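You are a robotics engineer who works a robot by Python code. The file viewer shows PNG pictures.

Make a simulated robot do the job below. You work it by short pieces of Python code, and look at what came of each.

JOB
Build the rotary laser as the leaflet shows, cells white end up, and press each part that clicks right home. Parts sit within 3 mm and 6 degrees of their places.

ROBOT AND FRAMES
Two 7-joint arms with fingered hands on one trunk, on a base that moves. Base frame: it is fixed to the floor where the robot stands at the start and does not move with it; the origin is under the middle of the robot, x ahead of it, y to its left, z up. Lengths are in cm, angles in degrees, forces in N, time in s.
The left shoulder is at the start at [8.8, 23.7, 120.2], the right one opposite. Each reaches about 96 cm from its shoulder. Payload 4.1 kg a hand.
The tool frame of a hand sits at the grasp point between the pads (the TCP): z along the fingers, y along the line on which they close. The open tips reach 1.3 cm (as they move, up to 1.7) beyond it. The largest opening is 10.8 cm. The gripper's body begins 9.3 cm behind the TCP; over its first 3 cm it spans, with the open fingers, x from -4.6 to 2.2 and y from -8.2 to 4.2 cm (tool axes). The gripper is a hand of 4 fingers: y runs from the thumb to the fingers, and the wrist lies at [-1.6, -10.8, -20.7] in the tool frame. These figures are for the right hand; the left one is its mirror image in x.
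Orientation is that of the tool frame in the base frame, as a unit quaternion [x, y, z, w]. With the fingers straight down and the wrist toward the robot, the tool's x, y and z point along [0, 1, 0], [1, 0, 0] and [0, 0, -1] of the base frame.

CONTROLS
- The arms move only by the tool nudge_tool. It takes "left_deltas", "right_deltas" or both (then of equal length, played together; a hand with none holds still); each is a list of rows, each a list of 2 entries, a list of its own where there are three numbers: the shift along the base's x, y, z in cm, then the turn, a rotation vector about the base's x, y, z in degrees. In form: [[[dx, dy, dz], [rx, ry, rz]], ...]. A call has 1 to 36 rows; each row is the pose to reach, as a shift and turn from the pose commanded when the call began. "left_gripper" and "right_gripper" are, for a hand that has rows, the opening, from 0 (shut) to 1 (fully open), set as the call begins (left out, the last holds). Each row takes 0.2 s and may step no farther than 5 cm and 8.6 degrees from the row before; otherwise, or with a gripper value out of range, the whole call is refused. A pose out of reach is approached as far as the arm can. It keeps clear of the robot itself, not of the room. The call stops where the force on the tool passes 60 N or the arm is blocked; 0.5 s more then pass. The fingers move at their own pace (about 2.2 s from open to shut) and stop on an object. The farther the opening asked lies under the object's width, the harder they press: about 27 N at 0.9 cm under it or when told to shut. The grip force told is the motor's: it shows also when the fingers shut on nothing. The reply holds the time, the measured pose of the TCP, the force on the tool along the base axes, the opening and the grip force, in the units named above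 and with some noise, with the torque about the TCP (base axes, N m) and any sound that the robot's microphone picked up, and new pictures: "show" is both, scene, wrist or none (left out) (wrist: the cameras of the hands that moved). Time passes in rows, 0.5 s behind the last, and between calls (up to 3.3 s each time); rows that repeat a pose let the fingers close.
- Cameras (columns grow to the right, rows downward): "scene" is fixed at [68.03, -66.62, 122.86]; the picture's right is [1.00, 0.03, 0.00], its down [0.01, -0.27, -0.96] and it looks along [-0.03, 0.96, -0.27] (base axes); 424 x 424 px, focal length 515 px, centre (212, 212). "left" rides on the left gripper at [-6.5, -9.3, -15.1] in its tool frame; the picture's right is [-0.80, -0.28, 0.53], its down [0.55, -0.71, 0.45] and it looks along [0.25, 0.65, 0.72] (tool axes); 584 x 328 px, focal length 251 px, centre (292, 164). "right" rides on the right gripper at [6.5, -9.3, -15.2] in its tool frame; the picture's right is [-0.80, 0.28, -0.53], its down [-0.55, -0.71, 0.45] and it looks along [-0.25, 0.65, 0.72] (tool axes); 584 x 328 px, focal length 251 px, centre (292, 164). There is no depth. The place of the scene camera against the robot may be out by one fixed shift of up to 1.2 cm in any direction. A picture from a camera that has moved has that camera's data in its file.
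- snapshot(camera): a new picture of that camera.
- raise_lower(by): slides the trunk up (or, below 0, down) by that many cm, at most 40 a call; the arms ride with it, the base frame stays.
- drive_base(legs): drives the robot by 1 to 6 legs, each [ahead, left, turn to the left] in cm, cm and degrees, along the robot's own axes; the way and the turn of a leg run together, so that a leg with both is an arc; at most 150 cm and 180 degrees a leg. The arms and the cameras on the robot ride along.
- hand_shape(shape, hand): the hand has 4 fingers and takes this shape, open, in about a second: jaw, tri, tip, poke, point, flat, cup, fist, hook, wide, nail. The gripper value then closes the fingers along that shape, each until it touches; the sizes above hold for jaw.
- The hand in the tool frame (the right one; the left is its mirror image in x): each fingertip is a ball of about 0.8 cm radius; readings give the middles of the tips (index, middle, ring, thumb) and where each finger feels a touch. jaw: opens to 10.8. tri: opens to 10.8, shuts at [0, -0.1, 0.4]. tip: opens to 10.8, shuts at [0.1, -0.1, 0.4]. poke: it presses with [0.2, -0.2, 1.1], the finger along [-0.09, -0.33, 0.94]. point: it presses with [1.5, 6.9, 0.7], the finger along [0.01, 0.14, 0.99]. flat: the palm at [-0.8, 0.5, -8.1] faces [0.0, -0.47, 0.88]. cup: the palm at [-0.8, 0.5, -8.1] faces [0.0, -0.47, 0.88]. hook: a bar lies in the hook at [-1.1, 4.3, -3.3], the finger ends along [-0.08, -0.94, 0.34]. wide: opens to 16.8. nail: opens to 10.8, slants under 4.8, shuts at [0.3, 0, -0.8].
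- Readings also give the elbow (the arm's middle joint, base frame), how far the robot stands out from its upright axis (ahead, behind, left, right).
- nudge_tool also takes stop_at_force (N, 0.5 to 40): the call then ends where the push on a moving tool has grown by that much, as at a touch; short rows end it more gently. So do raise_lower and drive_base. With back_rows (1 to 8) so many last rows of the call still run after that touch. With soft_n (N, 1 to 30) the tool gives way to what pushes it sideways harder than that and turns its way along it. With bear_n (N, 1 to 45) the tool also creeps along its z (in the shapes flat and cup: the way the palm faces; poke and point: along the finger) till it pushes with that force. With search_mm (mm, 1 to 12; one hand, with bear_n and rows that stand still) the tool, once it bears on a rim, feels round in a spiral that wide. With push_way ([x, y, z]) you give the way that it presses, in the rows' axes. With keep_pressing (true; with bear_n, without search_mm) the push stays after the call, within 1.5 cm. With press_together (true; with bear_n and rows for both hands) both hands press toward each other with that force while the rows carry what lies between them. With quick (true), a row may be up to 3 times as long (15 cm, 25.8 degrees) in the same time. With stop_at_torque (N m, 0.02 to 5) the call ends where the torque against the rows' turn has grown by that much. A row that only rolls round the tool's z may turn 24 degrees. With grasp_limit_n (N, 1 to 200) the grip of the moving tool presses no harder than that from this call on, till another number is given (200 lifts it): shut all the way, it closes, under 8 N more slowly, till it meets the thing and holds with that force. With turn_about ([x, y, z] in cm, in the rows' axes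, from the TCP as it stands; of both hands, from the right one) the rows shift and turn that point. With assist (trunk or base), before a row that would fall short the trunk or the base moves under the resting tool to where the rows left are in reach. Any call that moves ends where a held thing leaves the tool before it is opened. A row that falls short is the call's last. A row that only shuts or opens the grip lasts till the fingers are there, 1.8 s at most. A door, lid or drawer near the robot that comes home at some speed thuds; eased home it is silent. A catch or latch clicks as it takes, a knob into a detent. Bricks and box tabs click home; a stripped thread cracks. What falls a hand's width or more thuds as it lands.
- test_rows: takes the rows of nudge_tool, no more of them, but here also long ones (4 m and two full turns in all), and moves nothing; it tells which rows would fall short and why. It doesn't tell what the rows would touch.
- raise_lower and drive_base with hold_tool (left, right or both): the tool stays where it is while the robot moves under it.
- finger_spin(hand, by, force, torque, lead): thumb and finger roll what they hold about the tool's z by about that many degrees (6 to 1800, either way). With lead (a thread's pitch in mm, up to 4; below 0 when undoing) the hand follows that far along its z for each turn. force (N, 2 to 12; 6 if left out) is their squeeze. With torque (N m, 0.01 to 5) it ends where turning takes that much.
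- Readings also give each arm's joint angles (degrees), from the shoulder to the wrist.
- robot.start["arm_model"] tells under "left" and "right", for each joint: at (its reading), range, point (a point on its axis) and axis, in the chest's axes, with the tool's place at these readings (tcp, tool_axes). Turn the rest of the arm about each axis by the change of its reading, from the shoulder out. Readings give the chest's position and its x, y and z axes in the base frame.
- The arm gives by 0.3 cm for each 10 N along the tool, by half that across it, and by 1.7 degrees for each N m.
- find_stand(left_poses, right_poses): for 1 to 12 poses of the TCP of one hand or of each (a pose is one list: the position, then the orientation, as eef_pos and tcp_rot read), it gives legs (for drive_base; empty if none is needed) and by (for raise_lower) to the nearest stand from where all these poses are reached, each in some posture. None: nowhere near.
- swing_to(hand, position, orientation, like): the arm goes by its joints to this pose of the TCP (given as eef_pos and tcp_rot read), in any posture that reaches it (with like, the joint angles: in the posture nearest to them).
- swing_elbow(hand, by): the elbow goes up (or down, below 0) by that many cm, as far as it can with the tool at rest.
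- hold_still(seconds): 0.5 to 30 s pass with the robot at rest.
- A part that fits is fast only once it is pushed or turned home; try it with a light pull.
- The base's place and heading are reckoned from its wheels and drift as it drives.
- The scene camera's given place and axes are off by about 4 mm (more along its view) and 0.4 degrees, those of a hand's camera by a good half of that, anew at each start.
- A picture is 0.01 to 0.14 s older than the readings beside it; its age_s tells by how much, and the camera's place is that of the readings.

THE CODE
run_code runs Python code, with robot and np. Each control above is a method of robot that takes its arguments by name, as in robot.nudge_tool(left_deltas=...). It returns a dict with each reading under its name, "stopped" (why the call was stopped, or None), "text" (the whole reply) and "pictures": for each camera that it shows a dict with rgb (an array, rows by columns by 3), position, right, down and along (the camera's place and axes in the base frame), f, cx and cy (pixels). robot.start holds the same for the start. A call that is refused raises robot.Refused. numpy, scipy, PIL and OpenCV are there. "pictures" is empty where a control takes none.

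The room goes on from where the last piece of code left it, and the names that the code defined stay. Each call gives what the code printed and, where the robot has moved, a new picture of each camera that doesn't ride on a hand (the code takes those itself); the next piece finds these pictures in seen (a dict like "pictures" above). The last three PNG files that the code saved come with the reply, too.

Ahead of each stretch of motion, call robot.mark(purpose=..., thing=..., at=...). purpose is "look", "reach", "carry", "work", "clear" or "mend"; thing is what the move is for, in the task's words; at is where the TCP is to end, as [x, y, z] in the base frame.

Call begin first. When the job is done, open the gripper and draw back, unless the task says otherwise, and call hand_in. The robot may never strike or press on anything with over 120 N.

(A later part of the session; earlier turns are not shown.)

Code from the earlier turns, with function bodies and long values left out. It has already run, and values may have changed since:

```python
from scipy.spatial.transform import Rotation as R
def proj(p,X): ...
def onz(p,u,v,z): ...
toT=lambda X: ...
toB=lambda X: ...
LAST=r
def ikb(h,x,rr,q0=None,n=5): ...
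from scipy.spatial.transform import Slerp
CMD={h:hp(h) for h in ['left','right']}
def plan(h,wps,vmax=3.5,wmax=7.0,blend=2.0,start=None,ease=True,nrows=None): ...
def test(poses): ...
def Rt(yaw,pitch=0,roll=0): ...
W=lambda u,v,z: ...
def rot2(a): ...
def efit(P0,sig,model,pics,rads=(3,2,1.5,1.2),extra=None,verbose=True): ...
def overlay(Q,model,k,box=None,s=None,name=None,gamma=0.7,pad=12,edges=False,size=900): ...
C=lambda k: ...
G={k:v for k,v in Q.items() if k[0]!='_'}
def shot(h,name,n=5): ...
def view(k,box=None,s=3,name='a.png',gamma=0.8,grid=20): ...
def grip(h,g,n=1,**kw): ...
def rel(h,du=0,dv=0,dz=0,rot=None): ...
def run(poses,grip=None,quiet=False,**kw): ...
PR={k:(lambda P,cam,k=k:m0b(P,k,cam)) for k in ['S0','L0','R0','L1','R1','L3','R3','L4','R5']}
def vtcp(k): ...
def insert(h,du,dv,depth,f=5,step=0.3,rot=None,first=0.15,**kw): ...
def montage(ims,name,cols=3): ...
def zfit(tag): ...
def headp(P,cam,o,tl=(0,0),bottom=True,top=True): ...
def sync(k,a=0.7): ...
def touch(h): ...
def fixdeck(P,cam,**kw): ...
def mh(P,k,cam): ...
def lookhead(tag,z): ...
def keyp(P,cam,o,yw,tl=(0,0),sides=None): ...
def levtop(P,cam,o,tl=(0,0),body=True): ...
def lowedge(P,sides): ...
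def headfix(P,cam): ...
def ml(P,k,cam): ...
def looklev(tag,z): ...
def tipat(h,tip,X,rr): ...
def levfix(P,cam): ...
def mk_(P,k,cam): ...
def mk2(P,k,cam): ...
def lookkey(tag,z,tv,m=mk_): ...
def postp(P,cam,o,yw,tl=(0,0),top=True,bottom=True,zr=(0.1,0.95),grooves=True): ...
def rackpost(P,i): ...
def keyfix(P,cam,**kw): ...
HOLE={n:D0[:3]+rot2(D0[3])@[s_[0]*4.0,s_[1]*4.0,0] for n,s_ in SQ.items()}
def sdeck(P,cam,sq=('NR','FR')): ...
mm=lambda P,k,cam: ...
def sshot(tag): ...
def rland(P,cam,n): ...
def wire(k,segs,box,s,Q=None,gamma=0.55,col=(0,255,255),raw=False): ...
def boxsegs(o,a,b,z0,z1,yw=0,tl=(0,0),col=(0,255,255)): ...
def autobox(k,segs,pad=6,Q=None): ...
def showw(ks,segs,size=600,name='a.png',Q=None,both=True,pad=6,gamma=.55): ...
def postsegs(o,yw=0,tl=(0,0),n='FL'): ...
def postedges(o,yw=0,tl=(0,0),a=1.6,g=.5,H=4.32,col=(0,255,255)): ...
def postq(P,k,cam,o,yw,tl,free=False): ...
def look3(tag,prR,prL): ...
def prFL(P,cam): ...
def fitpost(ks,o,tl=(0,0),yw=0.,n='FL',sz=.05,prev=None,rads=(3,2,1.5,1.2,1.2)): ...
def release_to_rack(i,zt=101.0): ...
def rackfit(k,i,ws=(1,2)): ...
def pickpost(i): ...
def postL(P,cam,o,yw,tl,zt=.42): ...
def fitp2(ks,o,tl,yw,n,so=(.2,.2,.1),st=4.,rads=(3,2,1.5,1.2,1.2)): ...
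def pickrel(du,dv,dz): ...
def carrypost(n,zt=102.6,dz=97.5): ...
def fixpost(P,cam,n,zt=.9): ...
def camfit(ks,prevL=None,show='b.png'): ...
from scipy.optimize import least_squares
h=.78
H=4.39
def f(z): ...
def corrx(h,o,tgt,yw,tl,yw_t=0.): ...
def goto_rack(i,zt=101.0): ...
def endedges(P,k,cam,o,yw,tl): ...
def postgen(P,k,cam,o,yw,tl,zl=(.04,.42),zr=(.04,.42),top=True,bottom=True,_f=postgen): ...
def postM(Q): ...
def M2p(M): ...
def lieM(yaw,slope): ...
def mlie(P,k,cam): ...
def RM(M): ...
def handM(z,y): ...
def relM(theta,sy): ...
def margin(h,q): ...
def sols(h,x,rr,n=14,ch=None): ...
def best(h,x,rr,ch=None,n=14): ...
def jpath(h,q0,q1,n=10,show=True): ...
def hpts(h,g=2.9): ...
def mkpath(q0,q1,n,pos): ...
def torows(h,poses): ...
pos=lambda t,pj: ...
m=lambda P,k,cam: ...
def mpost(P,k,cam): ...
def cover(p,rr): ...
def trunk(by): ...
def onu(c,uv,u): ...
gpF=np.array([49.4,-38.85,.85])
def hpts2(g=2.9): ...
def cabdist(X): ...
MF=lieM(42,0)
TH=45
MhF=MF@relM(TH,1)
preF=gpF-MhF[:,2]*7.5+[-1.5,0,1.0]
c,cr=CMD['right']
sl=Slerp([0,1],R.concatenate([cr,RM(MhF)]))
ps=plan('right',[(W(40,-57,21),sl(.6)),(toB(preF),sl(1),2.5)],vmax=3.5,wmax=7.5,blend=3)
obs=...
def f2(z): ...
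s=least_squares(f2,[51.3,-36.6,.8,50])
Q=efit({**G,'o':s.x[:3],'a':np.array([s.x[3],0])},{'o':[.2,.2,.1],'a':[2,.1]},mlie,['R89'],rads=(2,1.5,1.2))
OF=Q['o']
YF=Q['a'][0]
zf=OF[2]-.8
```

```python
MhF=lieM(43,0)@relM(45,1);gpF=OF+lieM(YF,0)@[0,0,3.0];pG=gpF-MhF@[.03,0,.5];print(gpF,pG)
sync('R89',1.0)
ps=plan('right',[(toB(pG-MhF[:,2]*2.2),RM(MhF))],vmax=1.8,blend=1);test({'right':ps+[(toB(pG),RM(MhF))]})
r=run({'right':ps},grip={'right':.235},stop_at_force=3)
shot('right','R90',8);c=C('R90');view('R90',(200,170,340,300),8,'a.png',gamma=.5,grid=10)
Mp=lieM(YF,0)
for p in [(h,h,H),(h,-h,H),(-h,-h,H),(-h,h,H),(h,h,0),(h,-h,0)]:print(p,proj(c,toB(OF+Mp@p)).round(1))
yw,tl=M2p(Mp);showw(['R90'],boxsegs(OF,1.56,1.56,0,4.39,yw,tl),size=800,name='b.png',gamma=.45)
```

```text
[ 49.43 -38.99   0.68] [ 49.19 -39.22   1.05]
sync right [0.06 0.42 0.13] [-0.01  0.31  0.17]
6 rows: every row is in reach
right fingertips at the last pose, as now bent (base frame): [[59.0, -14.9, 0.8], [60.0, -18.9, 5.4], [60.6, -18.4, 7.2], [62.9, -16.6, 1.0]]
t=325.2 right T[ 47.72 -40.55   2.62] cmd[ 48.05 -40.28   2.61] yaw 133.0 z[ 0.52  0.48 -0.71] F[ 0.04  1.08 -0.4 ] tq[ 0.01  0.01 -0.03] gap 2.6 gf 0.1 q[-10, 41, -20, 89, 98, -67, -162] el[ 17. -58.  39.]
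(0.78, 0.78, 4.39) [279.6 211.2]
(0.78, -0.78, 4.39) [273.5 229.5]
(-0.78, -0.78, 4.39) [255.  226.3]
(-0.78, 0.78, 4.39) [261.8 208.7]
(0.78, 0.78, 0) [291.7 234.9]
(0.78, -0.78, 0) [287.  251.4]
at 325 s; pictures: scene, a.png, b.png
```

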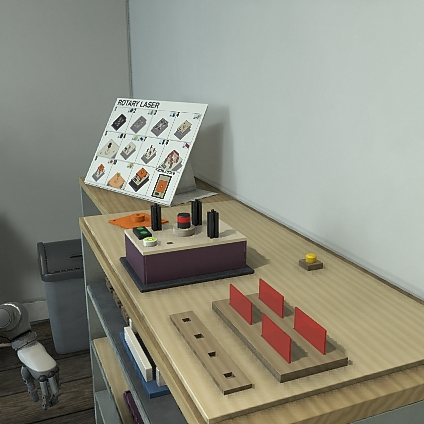

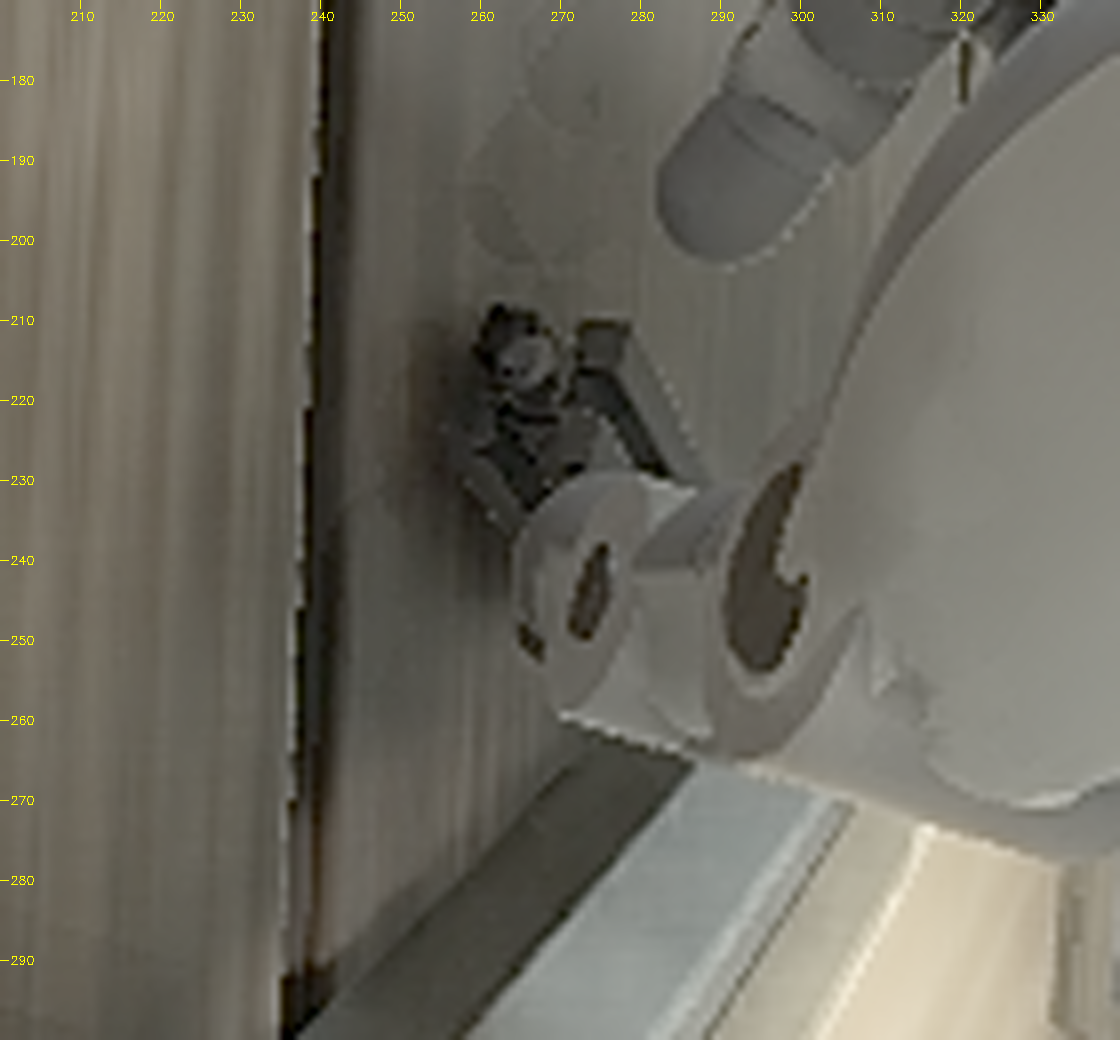

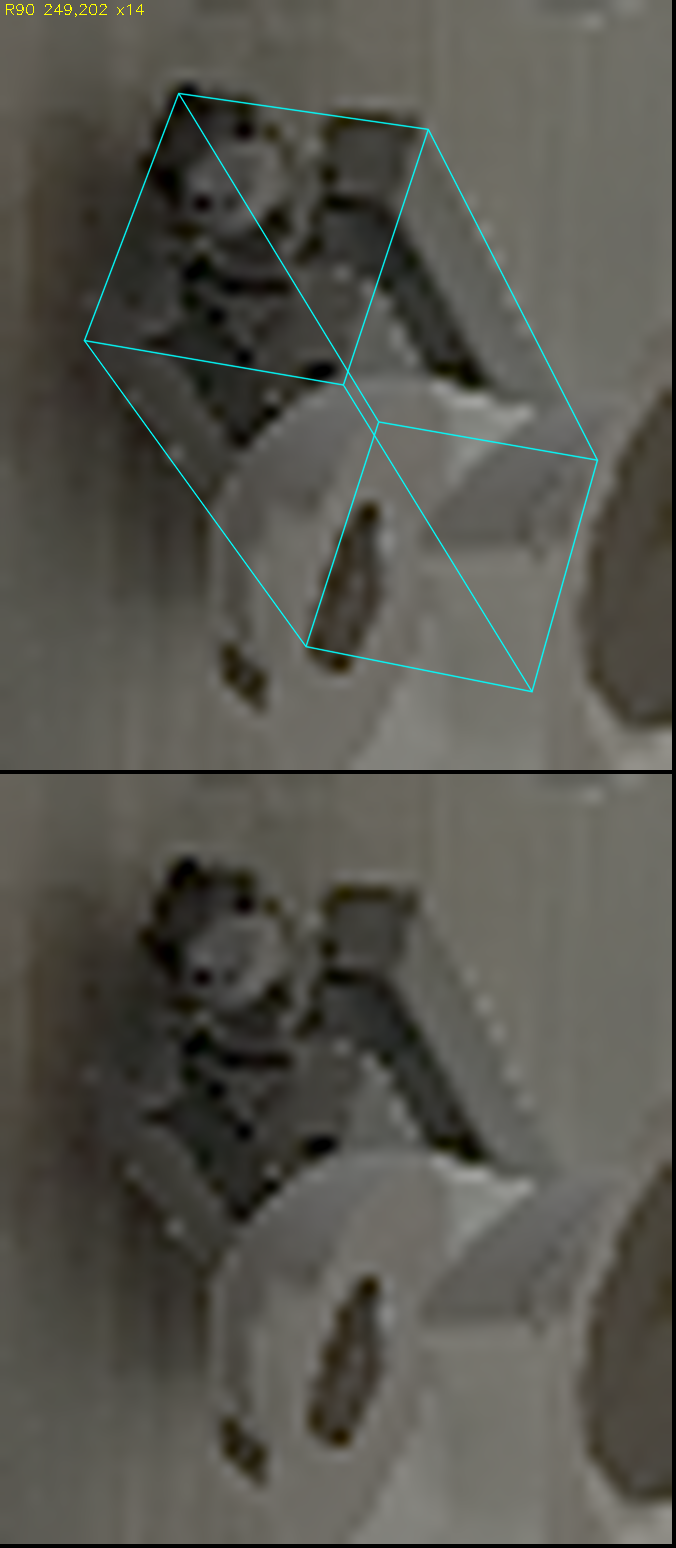

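```python
sync('R90',1.0)
pG2=pG+[-.04,.04,0.03]
ps=plan('right',[(toB(pG2),RM(MhF))],vmax=.6,blend=1)
r=run({'right':ps},stop_at_force=3)
shot('right','R91',8);x,rr=vtcp('R91');print(toT(x),pG2)
showw(['R91'],boxsegs(OF,1.56,1.56,0,4.39,yw,tl),size=600,name='b.png',gamma=.45,pad=25)
```

```text
sync right [-0.29 -0.12 -0.07] [0.02 0.1  0.05]
t=326.8 right T[ 49.26 -39.27   1.41] cmd[ 49.15 -39.18   1.08] yaw 132.9 z[ 0.52  0.48 -0.71] F[-0.21 -0.23 -0.4 ] tq[ 0.01 -0.03  0.03] gap 2.6 gf 0.1 q[-7, 39, -22, 86, 97, -67, -163] el[ 19. -57.  38.]
[ 49.38 -39.26   1.27] [ 49.15 -39.18   1.08]
at 327 s; pictures: scene, b.png
```

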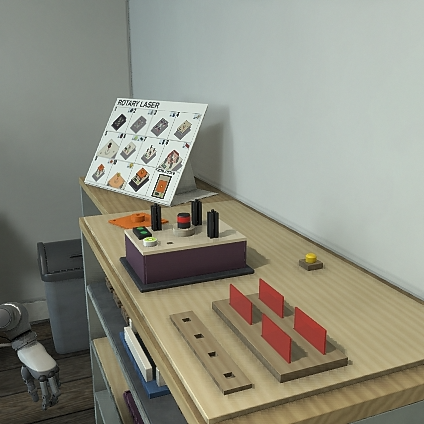

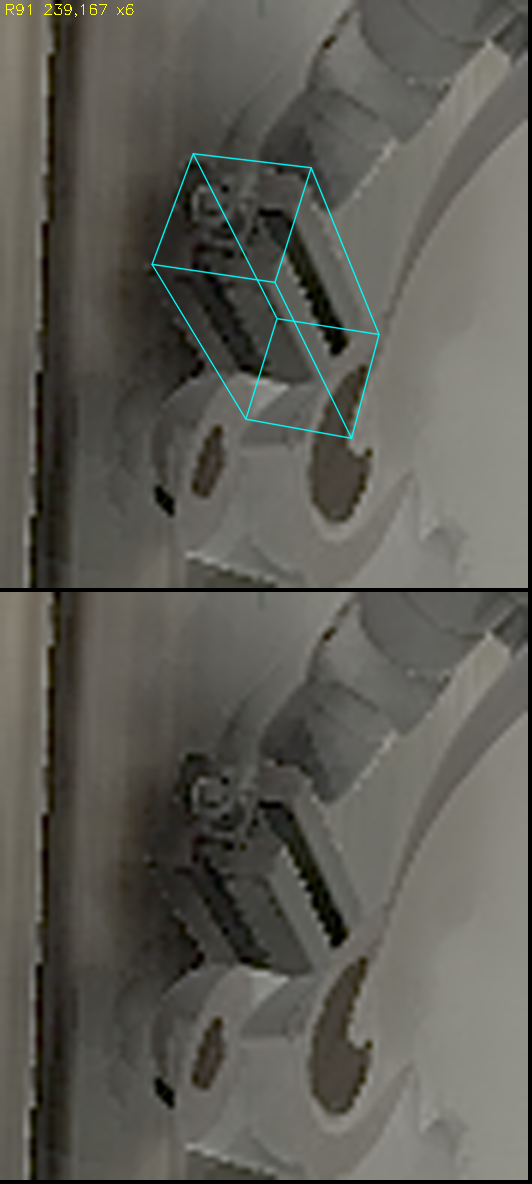

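```python
r=run({'right':[rel('right',-.05,0,-.12),rel('right',-.08,0,-.25)]},stop_at_force=2.5)
if abs(toT(LAST['right_force'])[2])<4:
    r=grip('right',0.0,n=6,grasp_limit_n=4);print(LAST['right_fingertips'])
shot('right','R92',8);showw(['R92'],boxsegs(OF,1.56,1.56,0,4.39,yw,tl),size=600,name='b.png',gamma=.45,pad=25)
```

```text
t=327.8 right T[ 49.27 -39.3    1.12] cmd[ 49.27 -39.3    1.12] yaw 132.9 z[ 0.52  0.48 -0.71] F[-0.52  0.56  0.5 ] tq[ 0.05 -0.04  0.02] gap 2.84 gf 0.1 q[-7, 39, -22, 85, 97, -67, -163] el[ 19. -57.  38.]
  > right_touch: [[0.3, 2.18, 1.26], -, -, -]
  > stopped in row 2 (right hand): the force on the tool changed by as much as was asked; the commanded pose now lies on the row's line, as far along as the tool got
t=329.8 right T[ 49.15 -39.28   1.26] cmd[ 49.27 -39.3    1.12] yaw 132.9 z[ 0.52  0.48 -0.71] F[-0.08 -1.17  1.7 ] tq[ 0.06 -0.02  0.  ] gap 0.8 gf 3.1 q[-7, 39, -22, 86, 97, -67, -163] el[ 19. -57.  38.]
  > right_mean force: [-0.15, -0.04, 1.44]
  > right_touch: [[0.17, 1.0, 0.76], -, -, [0.08, -0.91, 0.28]]
[[0.09, 1.3, 0.47], [-0.8, -0.37, -5.65], [-2.7, -0.69, -6.46], [0.04, -1.47, 0.38]]
at 330 s; pictures: scene, b.png
```

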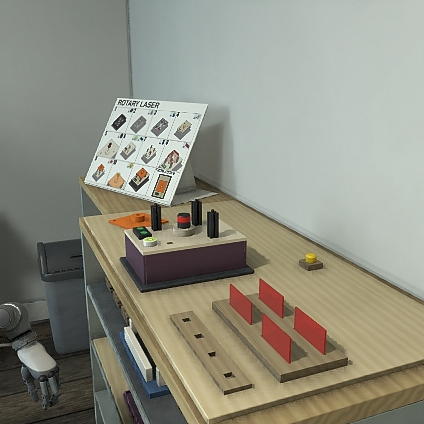

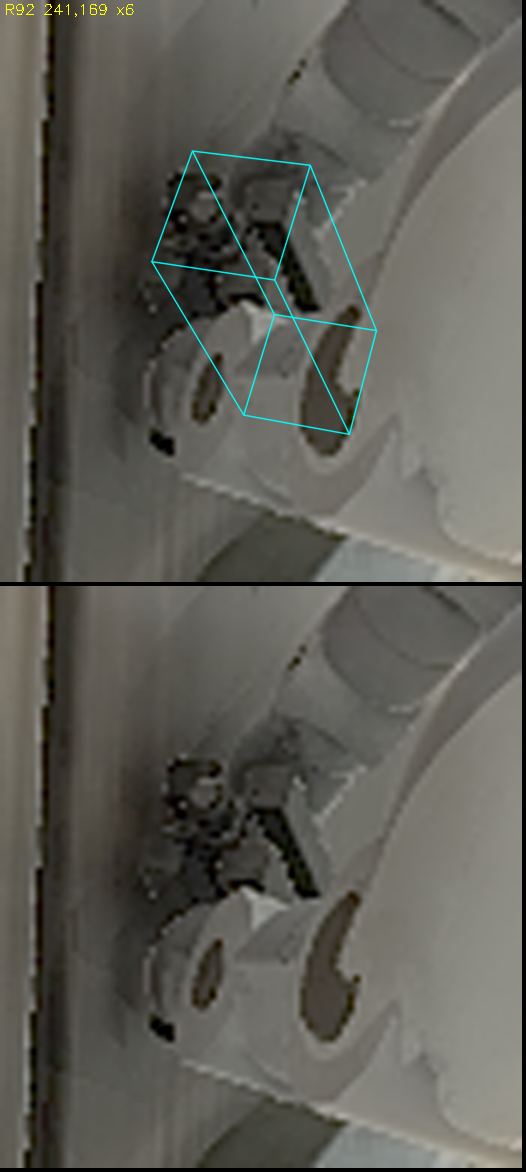

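```python
robot.mark(purpose="mend",thing="the fallen post",at=W(60.34,-9,96.6).tolist())
c,cr=CMD['right'];cT=toT(c)
ps=plan('right',[(toB(cT+[-.3,-.2,.6]),cr,.4),(toB(cT+[-2.5,-1.5,1.5]),cr,1.2),(toB(cT+[-4.5,-3,4]),cr,2)],blend=1)
r=run({'right':ps});print(LAST['right_fingertips'])
shot('right','R93',8);view('R93',(220,160,340,280),7,'a.png',gamma=.5,grid=10)
MhN=rot2(-90)@relM(45,1);sl=Slerp([0,1],R.concatenate([cr,RM(MhN)]))
ps=plan('right',[(W(42,-47,14),sl(.3)),(W(41,-47,34),sl(1))],vmax=4,wmax=7.5,blend=2);test({'right':ps})
print(min(cabdist(toT(p+r.apply(hpts2()))).min() for p,r in ps),cabdist(toT(ps[-1][0]+ps[-1][1].apply(hpts2()))).min(),ikb('right',*ps[-1],n=10))
```

```text
t=331.6 right T[ 44.62 -42.19   5.11] cmd[ 44.77 -42.3    5.12] yaw 132.8 z[ 0.52  0.48 -0.71] F[-0.2  -0.46 -0.8 ] tq[-0.02 -0.   -0.02] gap 0.79 gf 3.2 q[-16, 45, -18, 96, 99, -67, -161] el[ 14. -60.  41.]
  > right_touch: [[-0.01, 0.75, 0.41], -, -, [-0.02, -0.87, 0.24]]
[[0.09, 1.3, 0.47], [-0.8, -0.37, -5.65], [-2.68, -0.69, -6.62], [0.04, -1.47, 0.38]]
22 rows: every row is in reach
right fingertips at the last pose, as now bent (base frame): [[57.5, -25.3, 33.7], [58.0, -30.6, 37.4], [58.5, -32.5, 36.8], [55.0, -26.6, 33.8]]
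3.601715552879695 4.819852301480766 (array([-64.  ,  82.54,  19.14, 134.82, 135.94, -13.01, -22.28]), np.float64(0.009433036072759405), array([ 34.54, -61.24,  71.25]))
at 332 s; pictures: scene, a.png
```

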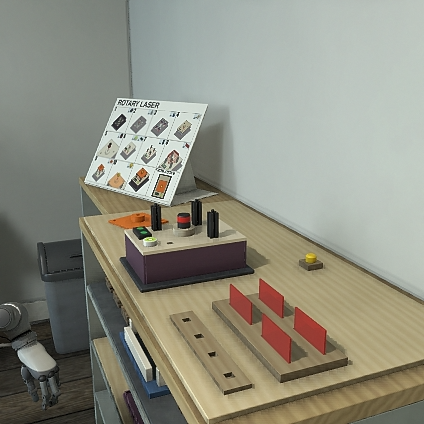

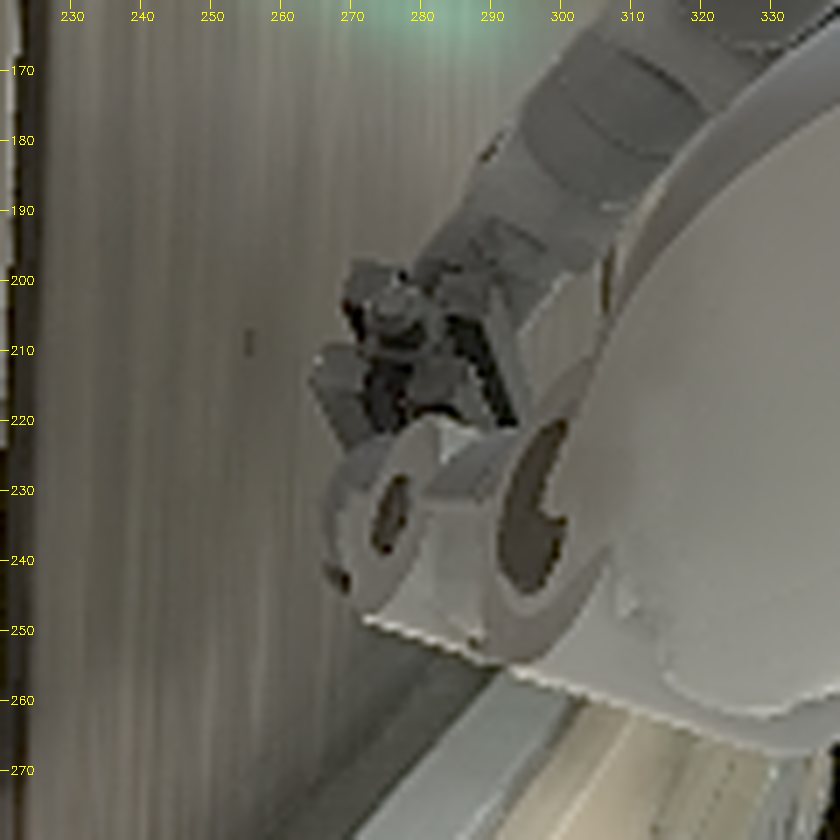

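```python
ps=plan('right',[(W(42,-50,24),sl(.55))],vmax=3.5,wmax=7.5,blend=2);test({'right':ps})
print(min(cabdist(toT(p+r.apply(hpts2()))).min() for p,r in ps),cabdist(toT(ps[-1][0]+ps[-1][1].apply(hpts2()))).min())
r=run({'right':ps});print([l for l in r['text'].split('\n') if 'stands' in l])
if len(touch('right'))==2:
    r=trunk(40)
    if not r['stopped']: r=trunk(26)
```

```text
13 rows: every row is in reach
right fingertips at the last pose, as now bent (base frame): [[58.6, -27.1, 24.2], [59.7, -31.8, 28.6], [61.5, -32.7, 29.1], [58.4, -29.7, 23.0]]
4.222929950742785 4.277692327373674
t=334.7 right T[ 42.01 -50.02  24.13] cmd[ 42. -50.  24.] yaw 58.3 z[ 0.16  0.48 -0.86] F[-0.96 -0.45  0.6 ] tq[-0.03  0.03  0.02] gap 0.98 gf 2.7 q[-37, 64, 5, 111, 136, -53, -94] el[  7. -67.  56.]
  > right_touch: [[-0.04, 0.8, 0.53], -, -, [0.0, -0.79, 0.3]]
['stands out: [32.1, 28.9, 61.0, 65.3]']
right touch [[-0.04, 0.8, 0.53], [0.0, -0.79, 0.3]] [[0.09, 1.3, 0.47], [-0.92, -0.37, -5.77], [-2.68, -0.69, -6.62], [0.04, -1.47, 0.38]]
t=340.0 left T[37.85 36.   78.06] cmd[38. 36. 78.] yaw -55.0 z[ 0. -0. -1.] F[-0.58 -1.06  0.1 ] tq[-0.03  0.01  0.02] gap 3.02 gf 0.0 q[-53, 55, 44, 141, 100, -71, -47] el[-1. 43. 98.]
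t=340.0 right T[ 42.01 -49.97  63.96] cmd[ 42. -50.  64.] yaw 58.5 z[ 0.16  0.48 -0.86] F[0.21 0.23 0.7 ] tq[-0.01  0.   -0.01] gap 0.8 gf 3.3 q[-37, 64, 5, 111, 136, -53, -94] el[  7. -67.  95.]
  > right_touch: [[-0.03, 0.85, 0.44], -, -, [0.13, -0.8, 0.32]]
dz 39.81999999999999
t=343.9 left T[ 37.81  36.   104.16] cmd[ 38.  36. 104.] yaw -55.0 z[ 0. -0. -1.] F[0.06 0.63 0.2 ] tq[0.01 0.01 0.04] gap 3.02 gf 0.2 q[-53, 54, 44, 141, 100, -71, -47] el[ -1.  43. 124.]
t=343.9 right T[ 41.93 -49.93  89.81] cmd[ 42. -50.  90.] yaw 58.5 z[ 0.16  0.48 -0.86] F[-0.4   0.83 -0.3 ] tq[-0.04 -0.02 -0.02] gap 0.8 gf 3.3 q[-37, 64, 5, 111, 136, -53, -94] el[  7. -67. 122.]
  > right_touch: [[-0.03, 0.79, 0.54], -, -, [0.04, -0.8, 0.28]]
dz 26.230000000000018
at 344 s; pictures: scene
```

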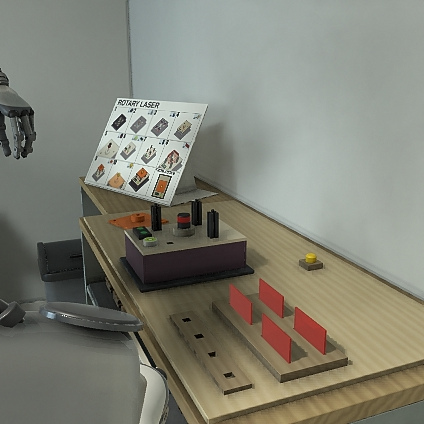

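```python
robot.mark(purpose="carry",thing="the last post",at=W(60.34,-9,96.6).tolist())
c,cr=CMD['right'];sl=Slerp([0,1],R.concatenate([cr,RM(MhN)]))
pN=HOLE['NR']+[0,0,2.9]-MhN@[.05,0,.5]
wp=[(W(44,-45,98),sl(.25),3.5),(toB(pN+[-3,-8,5]),sl(.9),4.2),(toB(pN+[0,0,3.5]),sl(1),3),(toB(pN+[0,0,1.25]),sl(1),1.2)]
ps=plan('right',wp,vmax=4.2,wmax=7.5,blend=2);pl=plan('left',[(W(70,13,102),Rt(-55))],nrows=len(ps)-3)
t=test({'right':ps,'left':pl})
print([(toT(p+r.apply(hpts2()))[toT(p+r.apply(hpts2()))[:,0]>50][:,2].min(initial=200)).round(1) for p,r in ps])
if 'every row' in t['text']:
    r=run({'right':ps,'left':pl})
    shot('right','R94');shot('left','L94');sshot('94')
    view('R94',(0,100,400,328),3,'a.png',gamma=.65);view('L94',None,3,'b.png')
```

```text
17 rows: every row is in reach
left fingertips at the last pose, as now bent (base frame): [[59.9, 38.4, 101.8], [60.9, 39.9, 101.8], [59.1, 43.0, 108.2], [56.4, 41.6, 101.9]]
right fingertips at the last pose, as now bent (base frame): [[59.7, 17.3, 97.4], [60.3, 11.9, 101.1], [60.7, 10.1, 100.4], [57.2, 16.0, 97.4]]
[np.float64(200.0), np.float64(200.0), np.float64(200.0), np.float64(102.5), np.float64(102.8), np.float64(99.1), np.float64(99.5), np.float64(99.8), np.float64(98.9), np.float64(99.5), np.float64(100.0), np.float64(100.0), np.float64(99.6), np.float64(99.0), np.float64(98.0), np.float64(97.2), np.float64(96.9)]
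t=349.1 right T[60.32 -9.   97.58] cmd[60.34 -8.99 97.71] yaw 0.2 z[-0.    0.71 -0.7 ] F[0.33 0.73 1.5 ] tq[-0.02  0.06  0.01] gap 1.07 gf 2.4 q[4, 23, -47, 130, 7, -60, 74] el[ 27. -47.  99.]
t=349.1 left T[ 69.99  13.26 102.01] cmd[ 70.  13. 102.] yaw -55.0 z[ 0. -0. -1.] F[0.73 0.66 0.7 ] tq[0.   0.01 0.02] gap 3.02 gf 0.1 q[23, 54, -26, 125, 64, -70, -2] el[ 38.  43. 115.]
  > right_touch: [[-0.05, 0.83, 0.5], -, -, [0.05, -0.81, 0.37]]
at 349 s; pictures: scene, a.png, b.png
```

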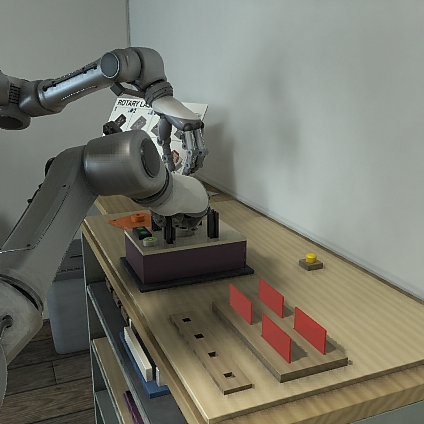

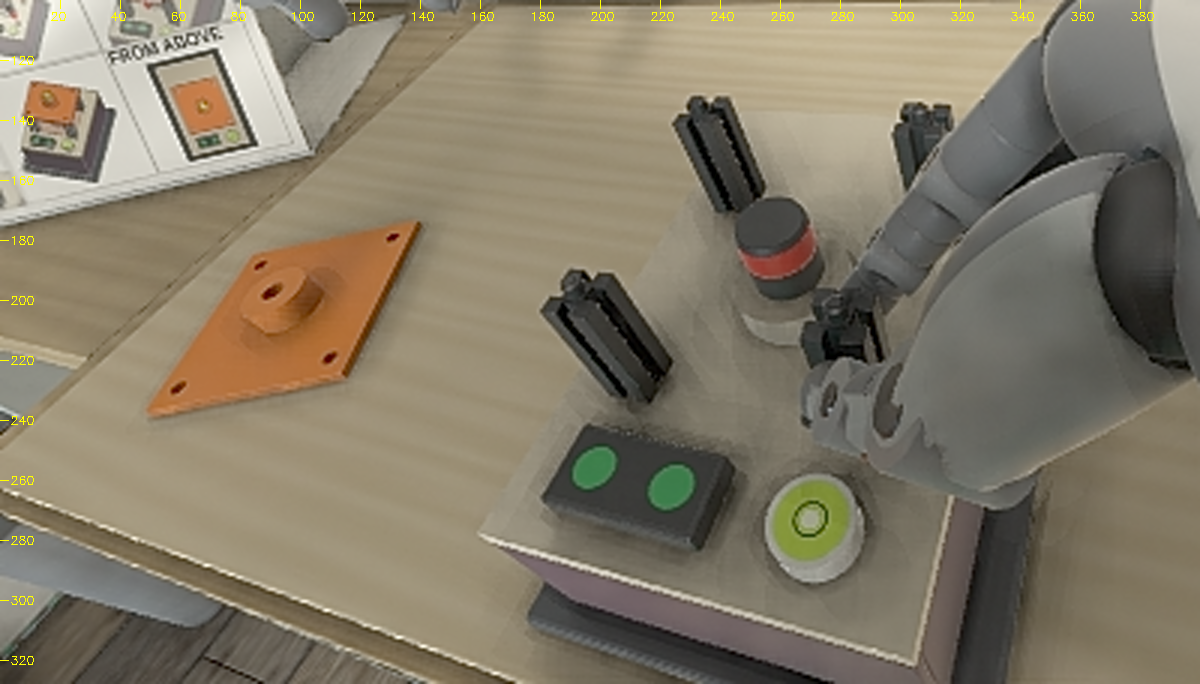

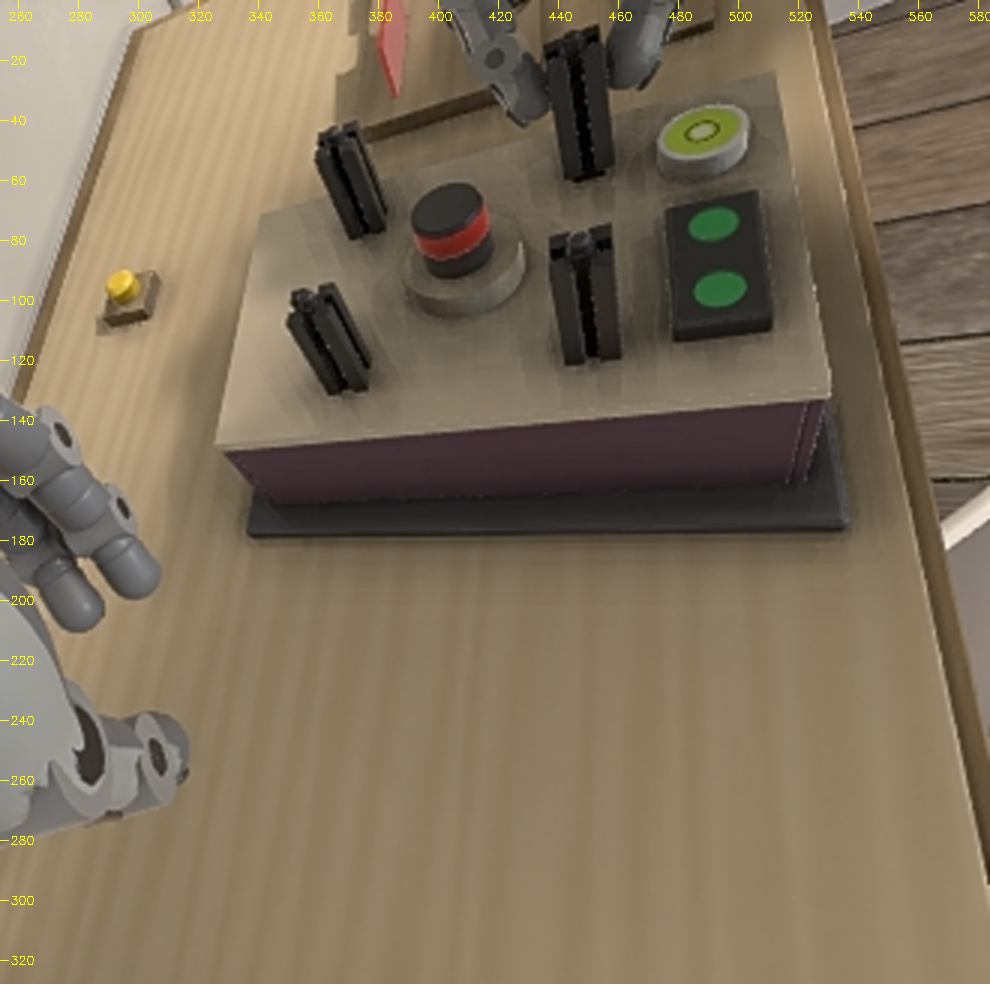

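```python
PR['R94']=lambda P,cam:fixpost(P,cam,'FL')+fixpost(P,cam,'NL')+headfix(P,cam)+levfix(P,cam)+keyfix(P,cam)+lowedge(P,(2,))
PR['L94']=lambda P,cam:fixdeck(P,cam,sides=(0,))+lowedge(P,(1,))+keyfix(P,cam)+levfix(P,cam)+fixpost(P,cam,'FL')+fixpost(P,cam,'NL')+fixpost(P,cam,'FR')+headfix(P,cam)
ks=['R94','L94','S94'];camfit(ks,'L85')
showw(ks,postsegs([60.32,-8.65,94.3],0,(0,0),'NR'))
```

```text
edges 514 median |res| px 0.27
   exR94 [ 0.06  0.04 -0.03 -0.06  0.12  0.03] +- [0.04 0.04 0.04 0.1  0.09 0.08]
   exL94 [-0.04  0.06 -0.08  0.22 -0.01  0.05] +- [0.04 0.05 0.03 0.09 0.08 0.07]
R94 vTCP [60.42 -9.12 97.4 ] [45.04  0.09 -0.03]
L94 vTCP [ 69.91  13.17 102.09] [ -0.16  -0.3  -55.25]
at 349 s; pictures: b.png, a.png
```

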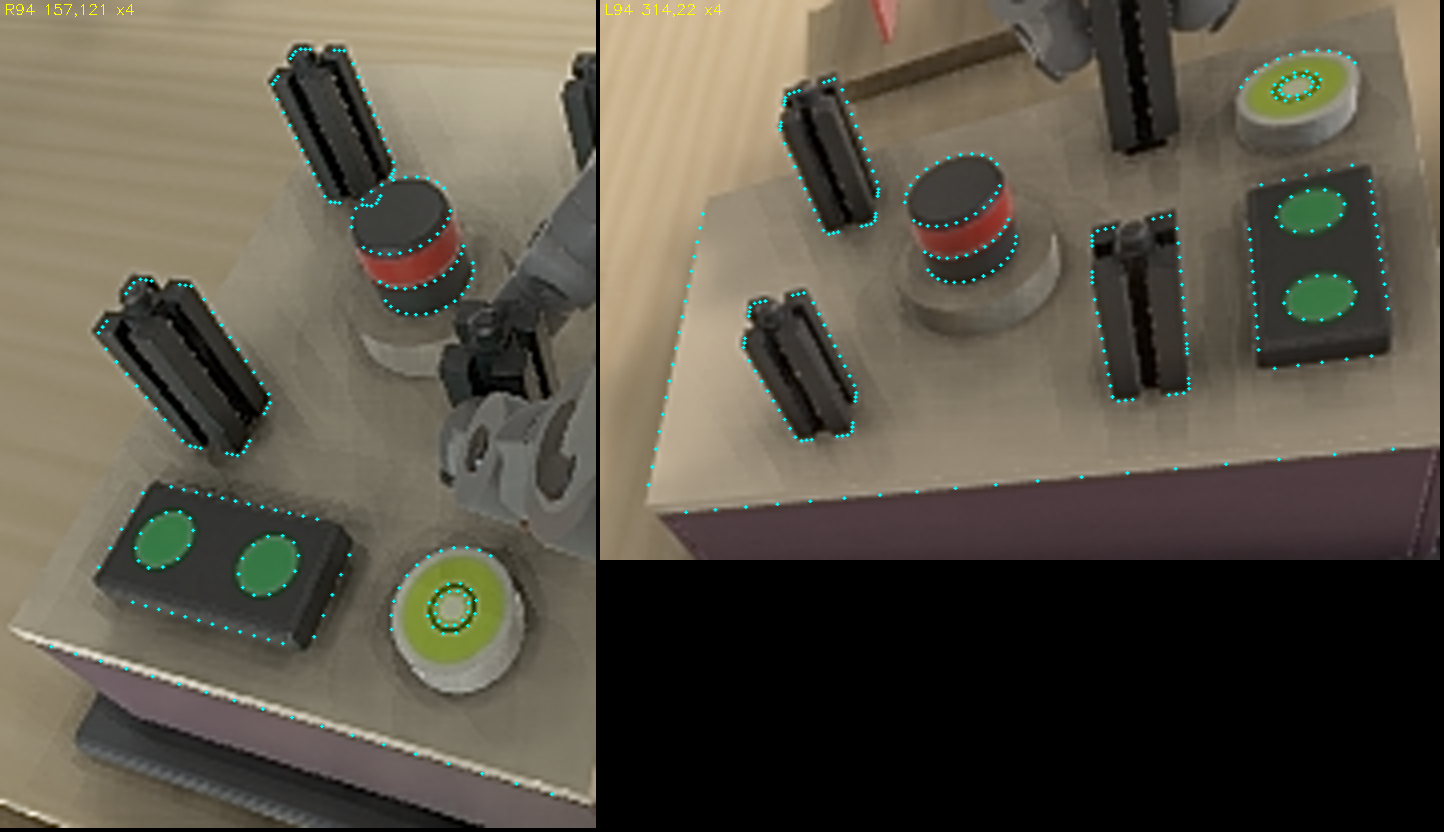

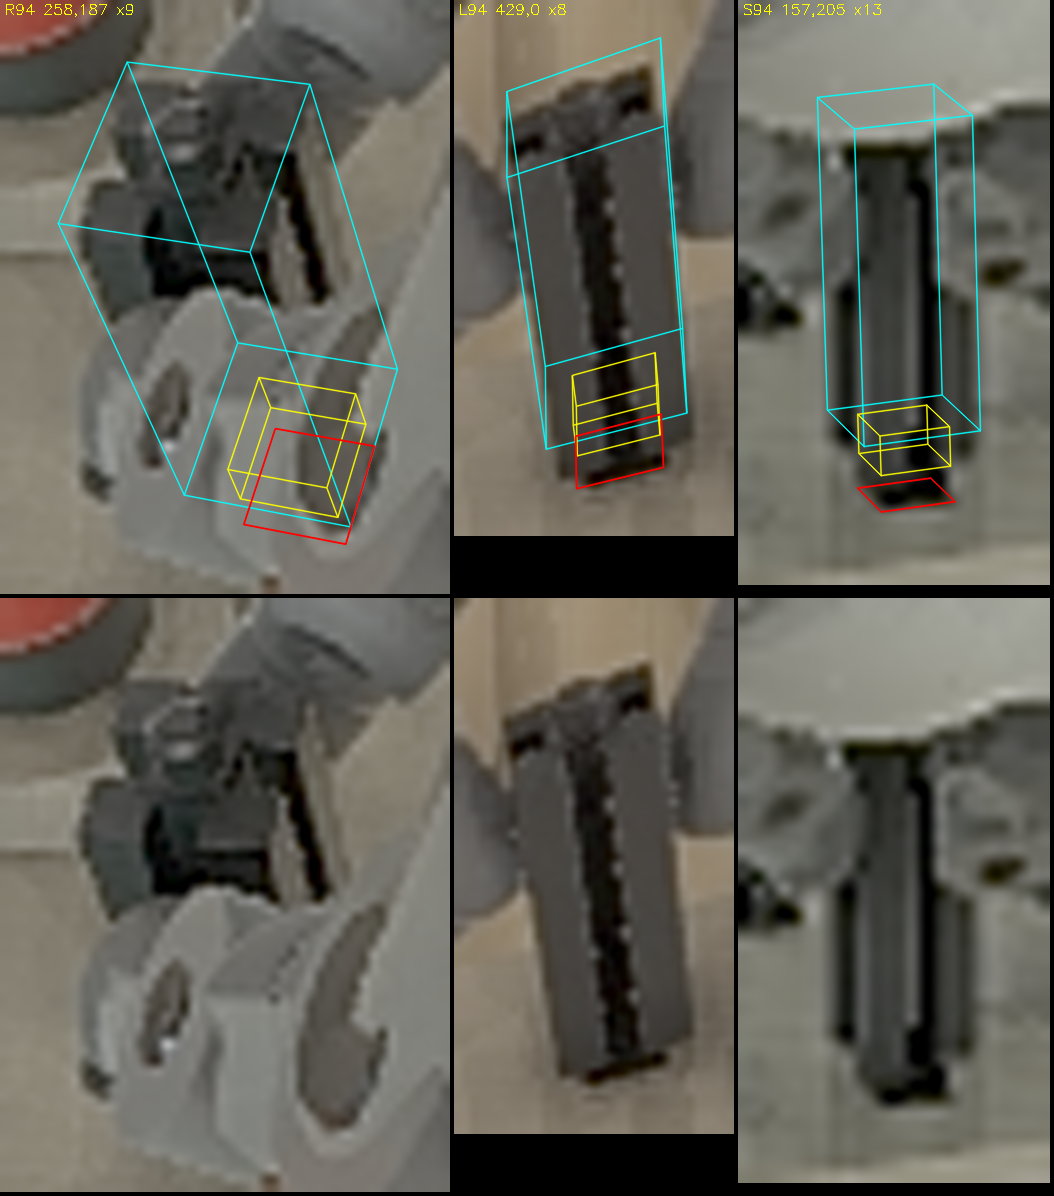

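```python
def mpost(P,k,cam):
    a=(P,k,cam,P['o'],P['yw'],P['tl'])
    if k[0]=='R':return postgen(*a,zl=(.68,.96),zr=(.45,.7),top=(1,),bottom=False)
    if k[0]=='L':return postL(P,cam,*a[3:],zt=.55)
    return postgen(*a,zl=None,zr=(.04,.42),top=False,bottom=(3,))+postq(*a)[1:]
Q=fitp2(ks,[60.26,-8.65,93.95],(2,0),0.,'NR',so=(.2,.2,.2),rads=(2.5,2,1.5,1.2))
```

```text
edges 120 median |res| px 0.21
   o [60.28 -8.49 93.96] +- [0.02 0.05 0.02]
   yw 3.44 +- 0.87
   tl [ 1.36 -1.96] +- [0.42 0.88]
plug tip [60.26 -8.47 93.41] to hole [ 0.08 -0.13 -0.17]
at 349 s; pictures: a.png
```

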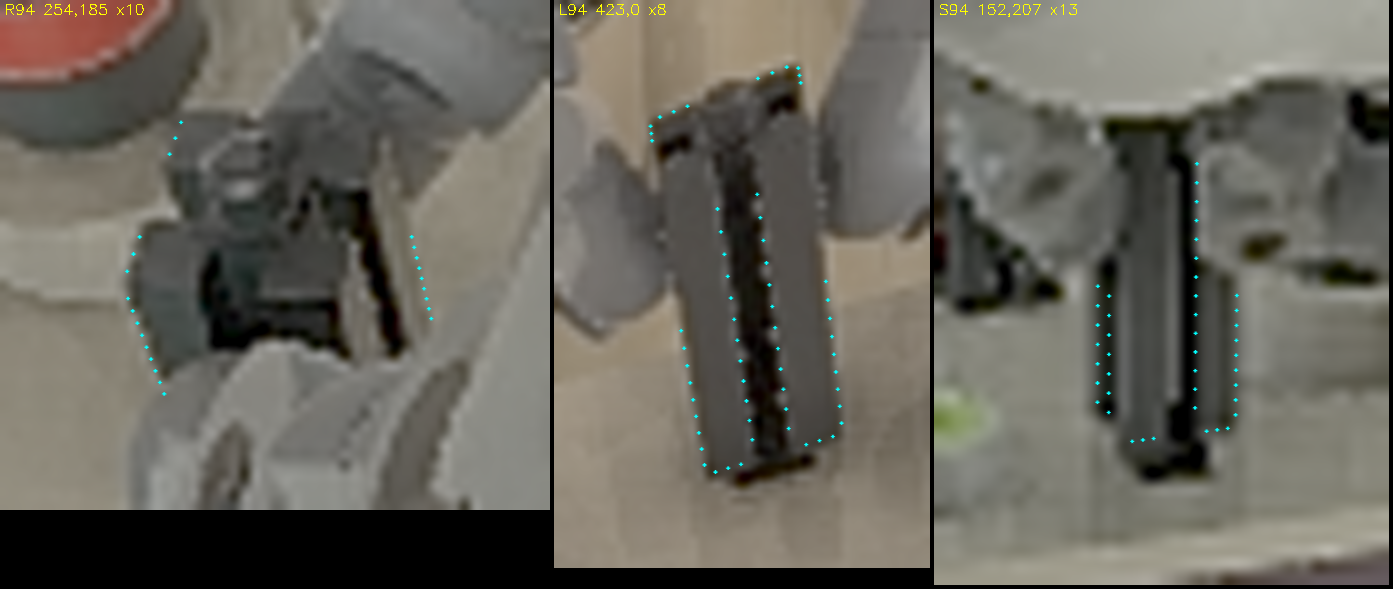

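```python
x,r0=vtcp('R94');INH=r0.inv().apply(toB(Q['o'])-x)
CMD['right']=(x.copy(),CMD['right'][1])
p,rr=corrx('right',Q['tip'],[60.34,-8.63,93.41+.42],3.0,(1.3,-1.2))
run({'right':[rel('right',0,0,.3),(p,rr)]})
ks=look3('95',PR['R94'],PR['L94']);camfit(ks,'L94',show=None)
x,r0=vtcp('R95');o=toT(x+r0.apply(INH));print(o)
Q=fitp2(ks,o,(0,0),0.,'NR',so=(.1,.1,.1),rads=(3,2.5,2,1.5,1.2))
```

```text
t=350.5 right T[60.28 -9.08 98.04] cmd[60.37 -9.2  97.83] yaw -2.9 z[ 0.05  0.69 -0.72] F[ 0.12 -0.71  0.1 ] tq[ 0.01 -0.05 -0.01] gap 1.06 gf 2.4 q[4, 21, -48, 131, 1, -63, 76] el[ 26. -46.  98.]
  > right_touch: [[0.03, 0.86, 0.49], -, -, [-0.03, -0.83, 0.27]]
edges 516 median |res| px 0.27
   exR95 [ 0.04  0.05  0.03 -0.06  0.14  0.05] +- [0.04 0.04 0.03 0.1  0.09 0.08]
   exL95 [-0.06  0.16  0.01  0.11 -0.05  0.06] +- [0.04 0.05 0.03 0.09 0.08 0.07]
R95 vTCP [60.26 -9.21 97.94] [43.43 -2.04 -2.56]
L95 vTCP [ 69.83  13.18 102.11] [ -0.21  -0.3  -55.25]
[60.21 -8.67 94.48]
edges 115 median |res| px 0.18
   o [60.26 -8.66 94.41] +- [0.02 0.04 0.02]
   yw 0.86 +- 0.79
   tl [-0.12 -0.5 ] +- [0.4  0.75]
plug tip [60.26 -8.65 93.86] to hole [ 0.08  0.05 -0.62]
at 351 s; pictures: scene, a.png
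```

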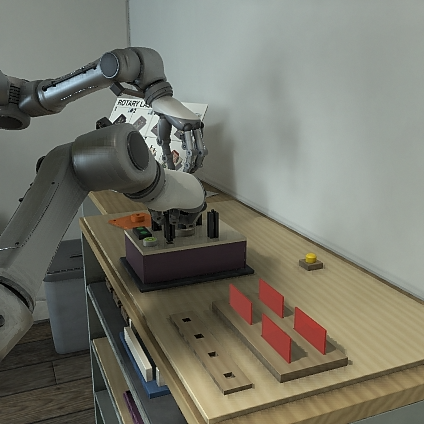

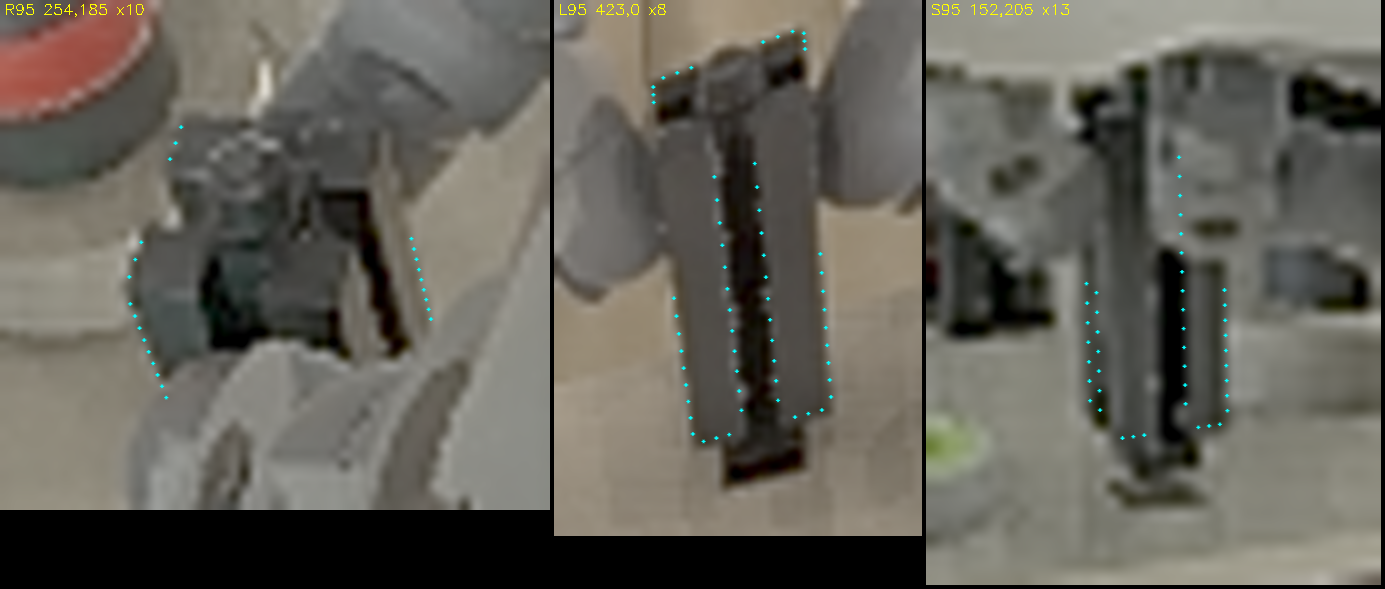

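```python
x,r0=vtcp('R95');INH=r0.inv().apply(toB(Q['o'])-x)
robot.mark(purpose="work",thing="the last post",at=W(60.34,-9.15,96.8).tolist())
r=insert('right',.06,.02,0.95,f=2.5,step=.2,first=.2)
ks=look3('96',PR['R94'],PR['L94']);camfit(ks,'L95',show=None)
x,r0=vtcp('R96');o=toT(x+r0.apply(INH));print(o)
Q=fitp2(ks,o,(0,0),0.,'NR',so=(.1,.1,.2),rads=(3,2.5,2,1.5,1.2))
```

```text
t=352.0 right T[60.16 -9.03 97.1 ] cmd[60.43 -9.18 96.88] yaw -3.0 z[ 0.05  0.69 -0.72] F[-0.19  0.3   1.4 ] tq[-0.    0.04  0.03] gap 0.93 gf 2.9 q[3, 21, -48, 130, 1, -61, 76] el[ 26. -46.  98.]
  > right_touch: [[0.01, 0.84, 0.41], -, -, [0.03, -0.81, 0.35]]
edges 519 median |res| px 0.3
   exR96 [ 0.04  0.    0.   -0.04  0.11  0.03] +- [0.04 0.04 0.03 0.1  0.09 0.08]
   exL96 [-0.06  0.17  0.01  0.1  -0.04  0.05] +- [0.04 0.05 0.03 0.09 0.08 0.07]
R96 vTCP [60.29 -9.23 97.02] [43.5  -2.08 -2.57]
L96 vTCP [ 69.82  13.18 102.11] [ -0.22  -0.29 -55.23]
[60.29 -8.67 93.49]
edges 120 median |res| px 0.21
   o [60.32 -8.63 93.51] +- [0.02 0.05 0.03]
   yw -1.24 +- 0.86
   tl [-1.42 -1.26] +- [0.42 0.85]
plug tip [60.34 -8.62 92.96] to hole [0.   0.02 0.28]
at 352 s; pictures: scene, a.png
```

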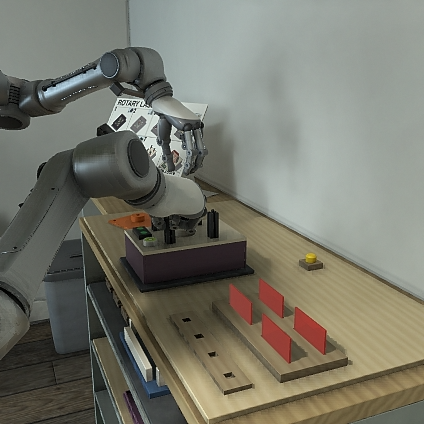

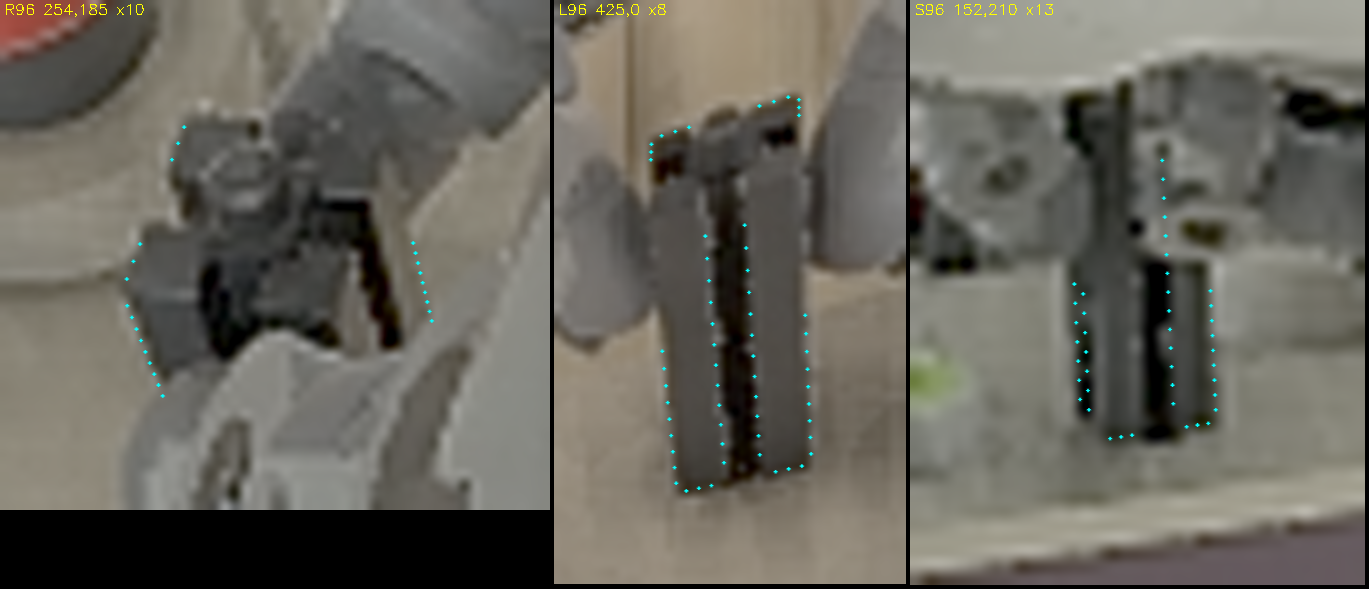

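```python
r=run({'right':[rel('right',.03,.02,-.2),rel('right',.06,.04,-.38)]})
```

```text
t=352.9 right T[60.32 -8.96 97.06] cmd[60.49 -9.14 96.5 ] yaw -2.9 z[ 0.05  0.69 -0.72] F[-1.6  -0.16  4.8 ] tq[ 0.04  0.01 -0.01] gap 0.96 gf 3.8 q[3, 21, -48, 129, 1, -61, 76] el[ 26. -46.  98.]
  > right_touch: [[0.04, 0.87, 0.43], -, -, [-0.04, -0.77, 0.31]]
  > heard: snap
at 353 s; pictures: scene
```

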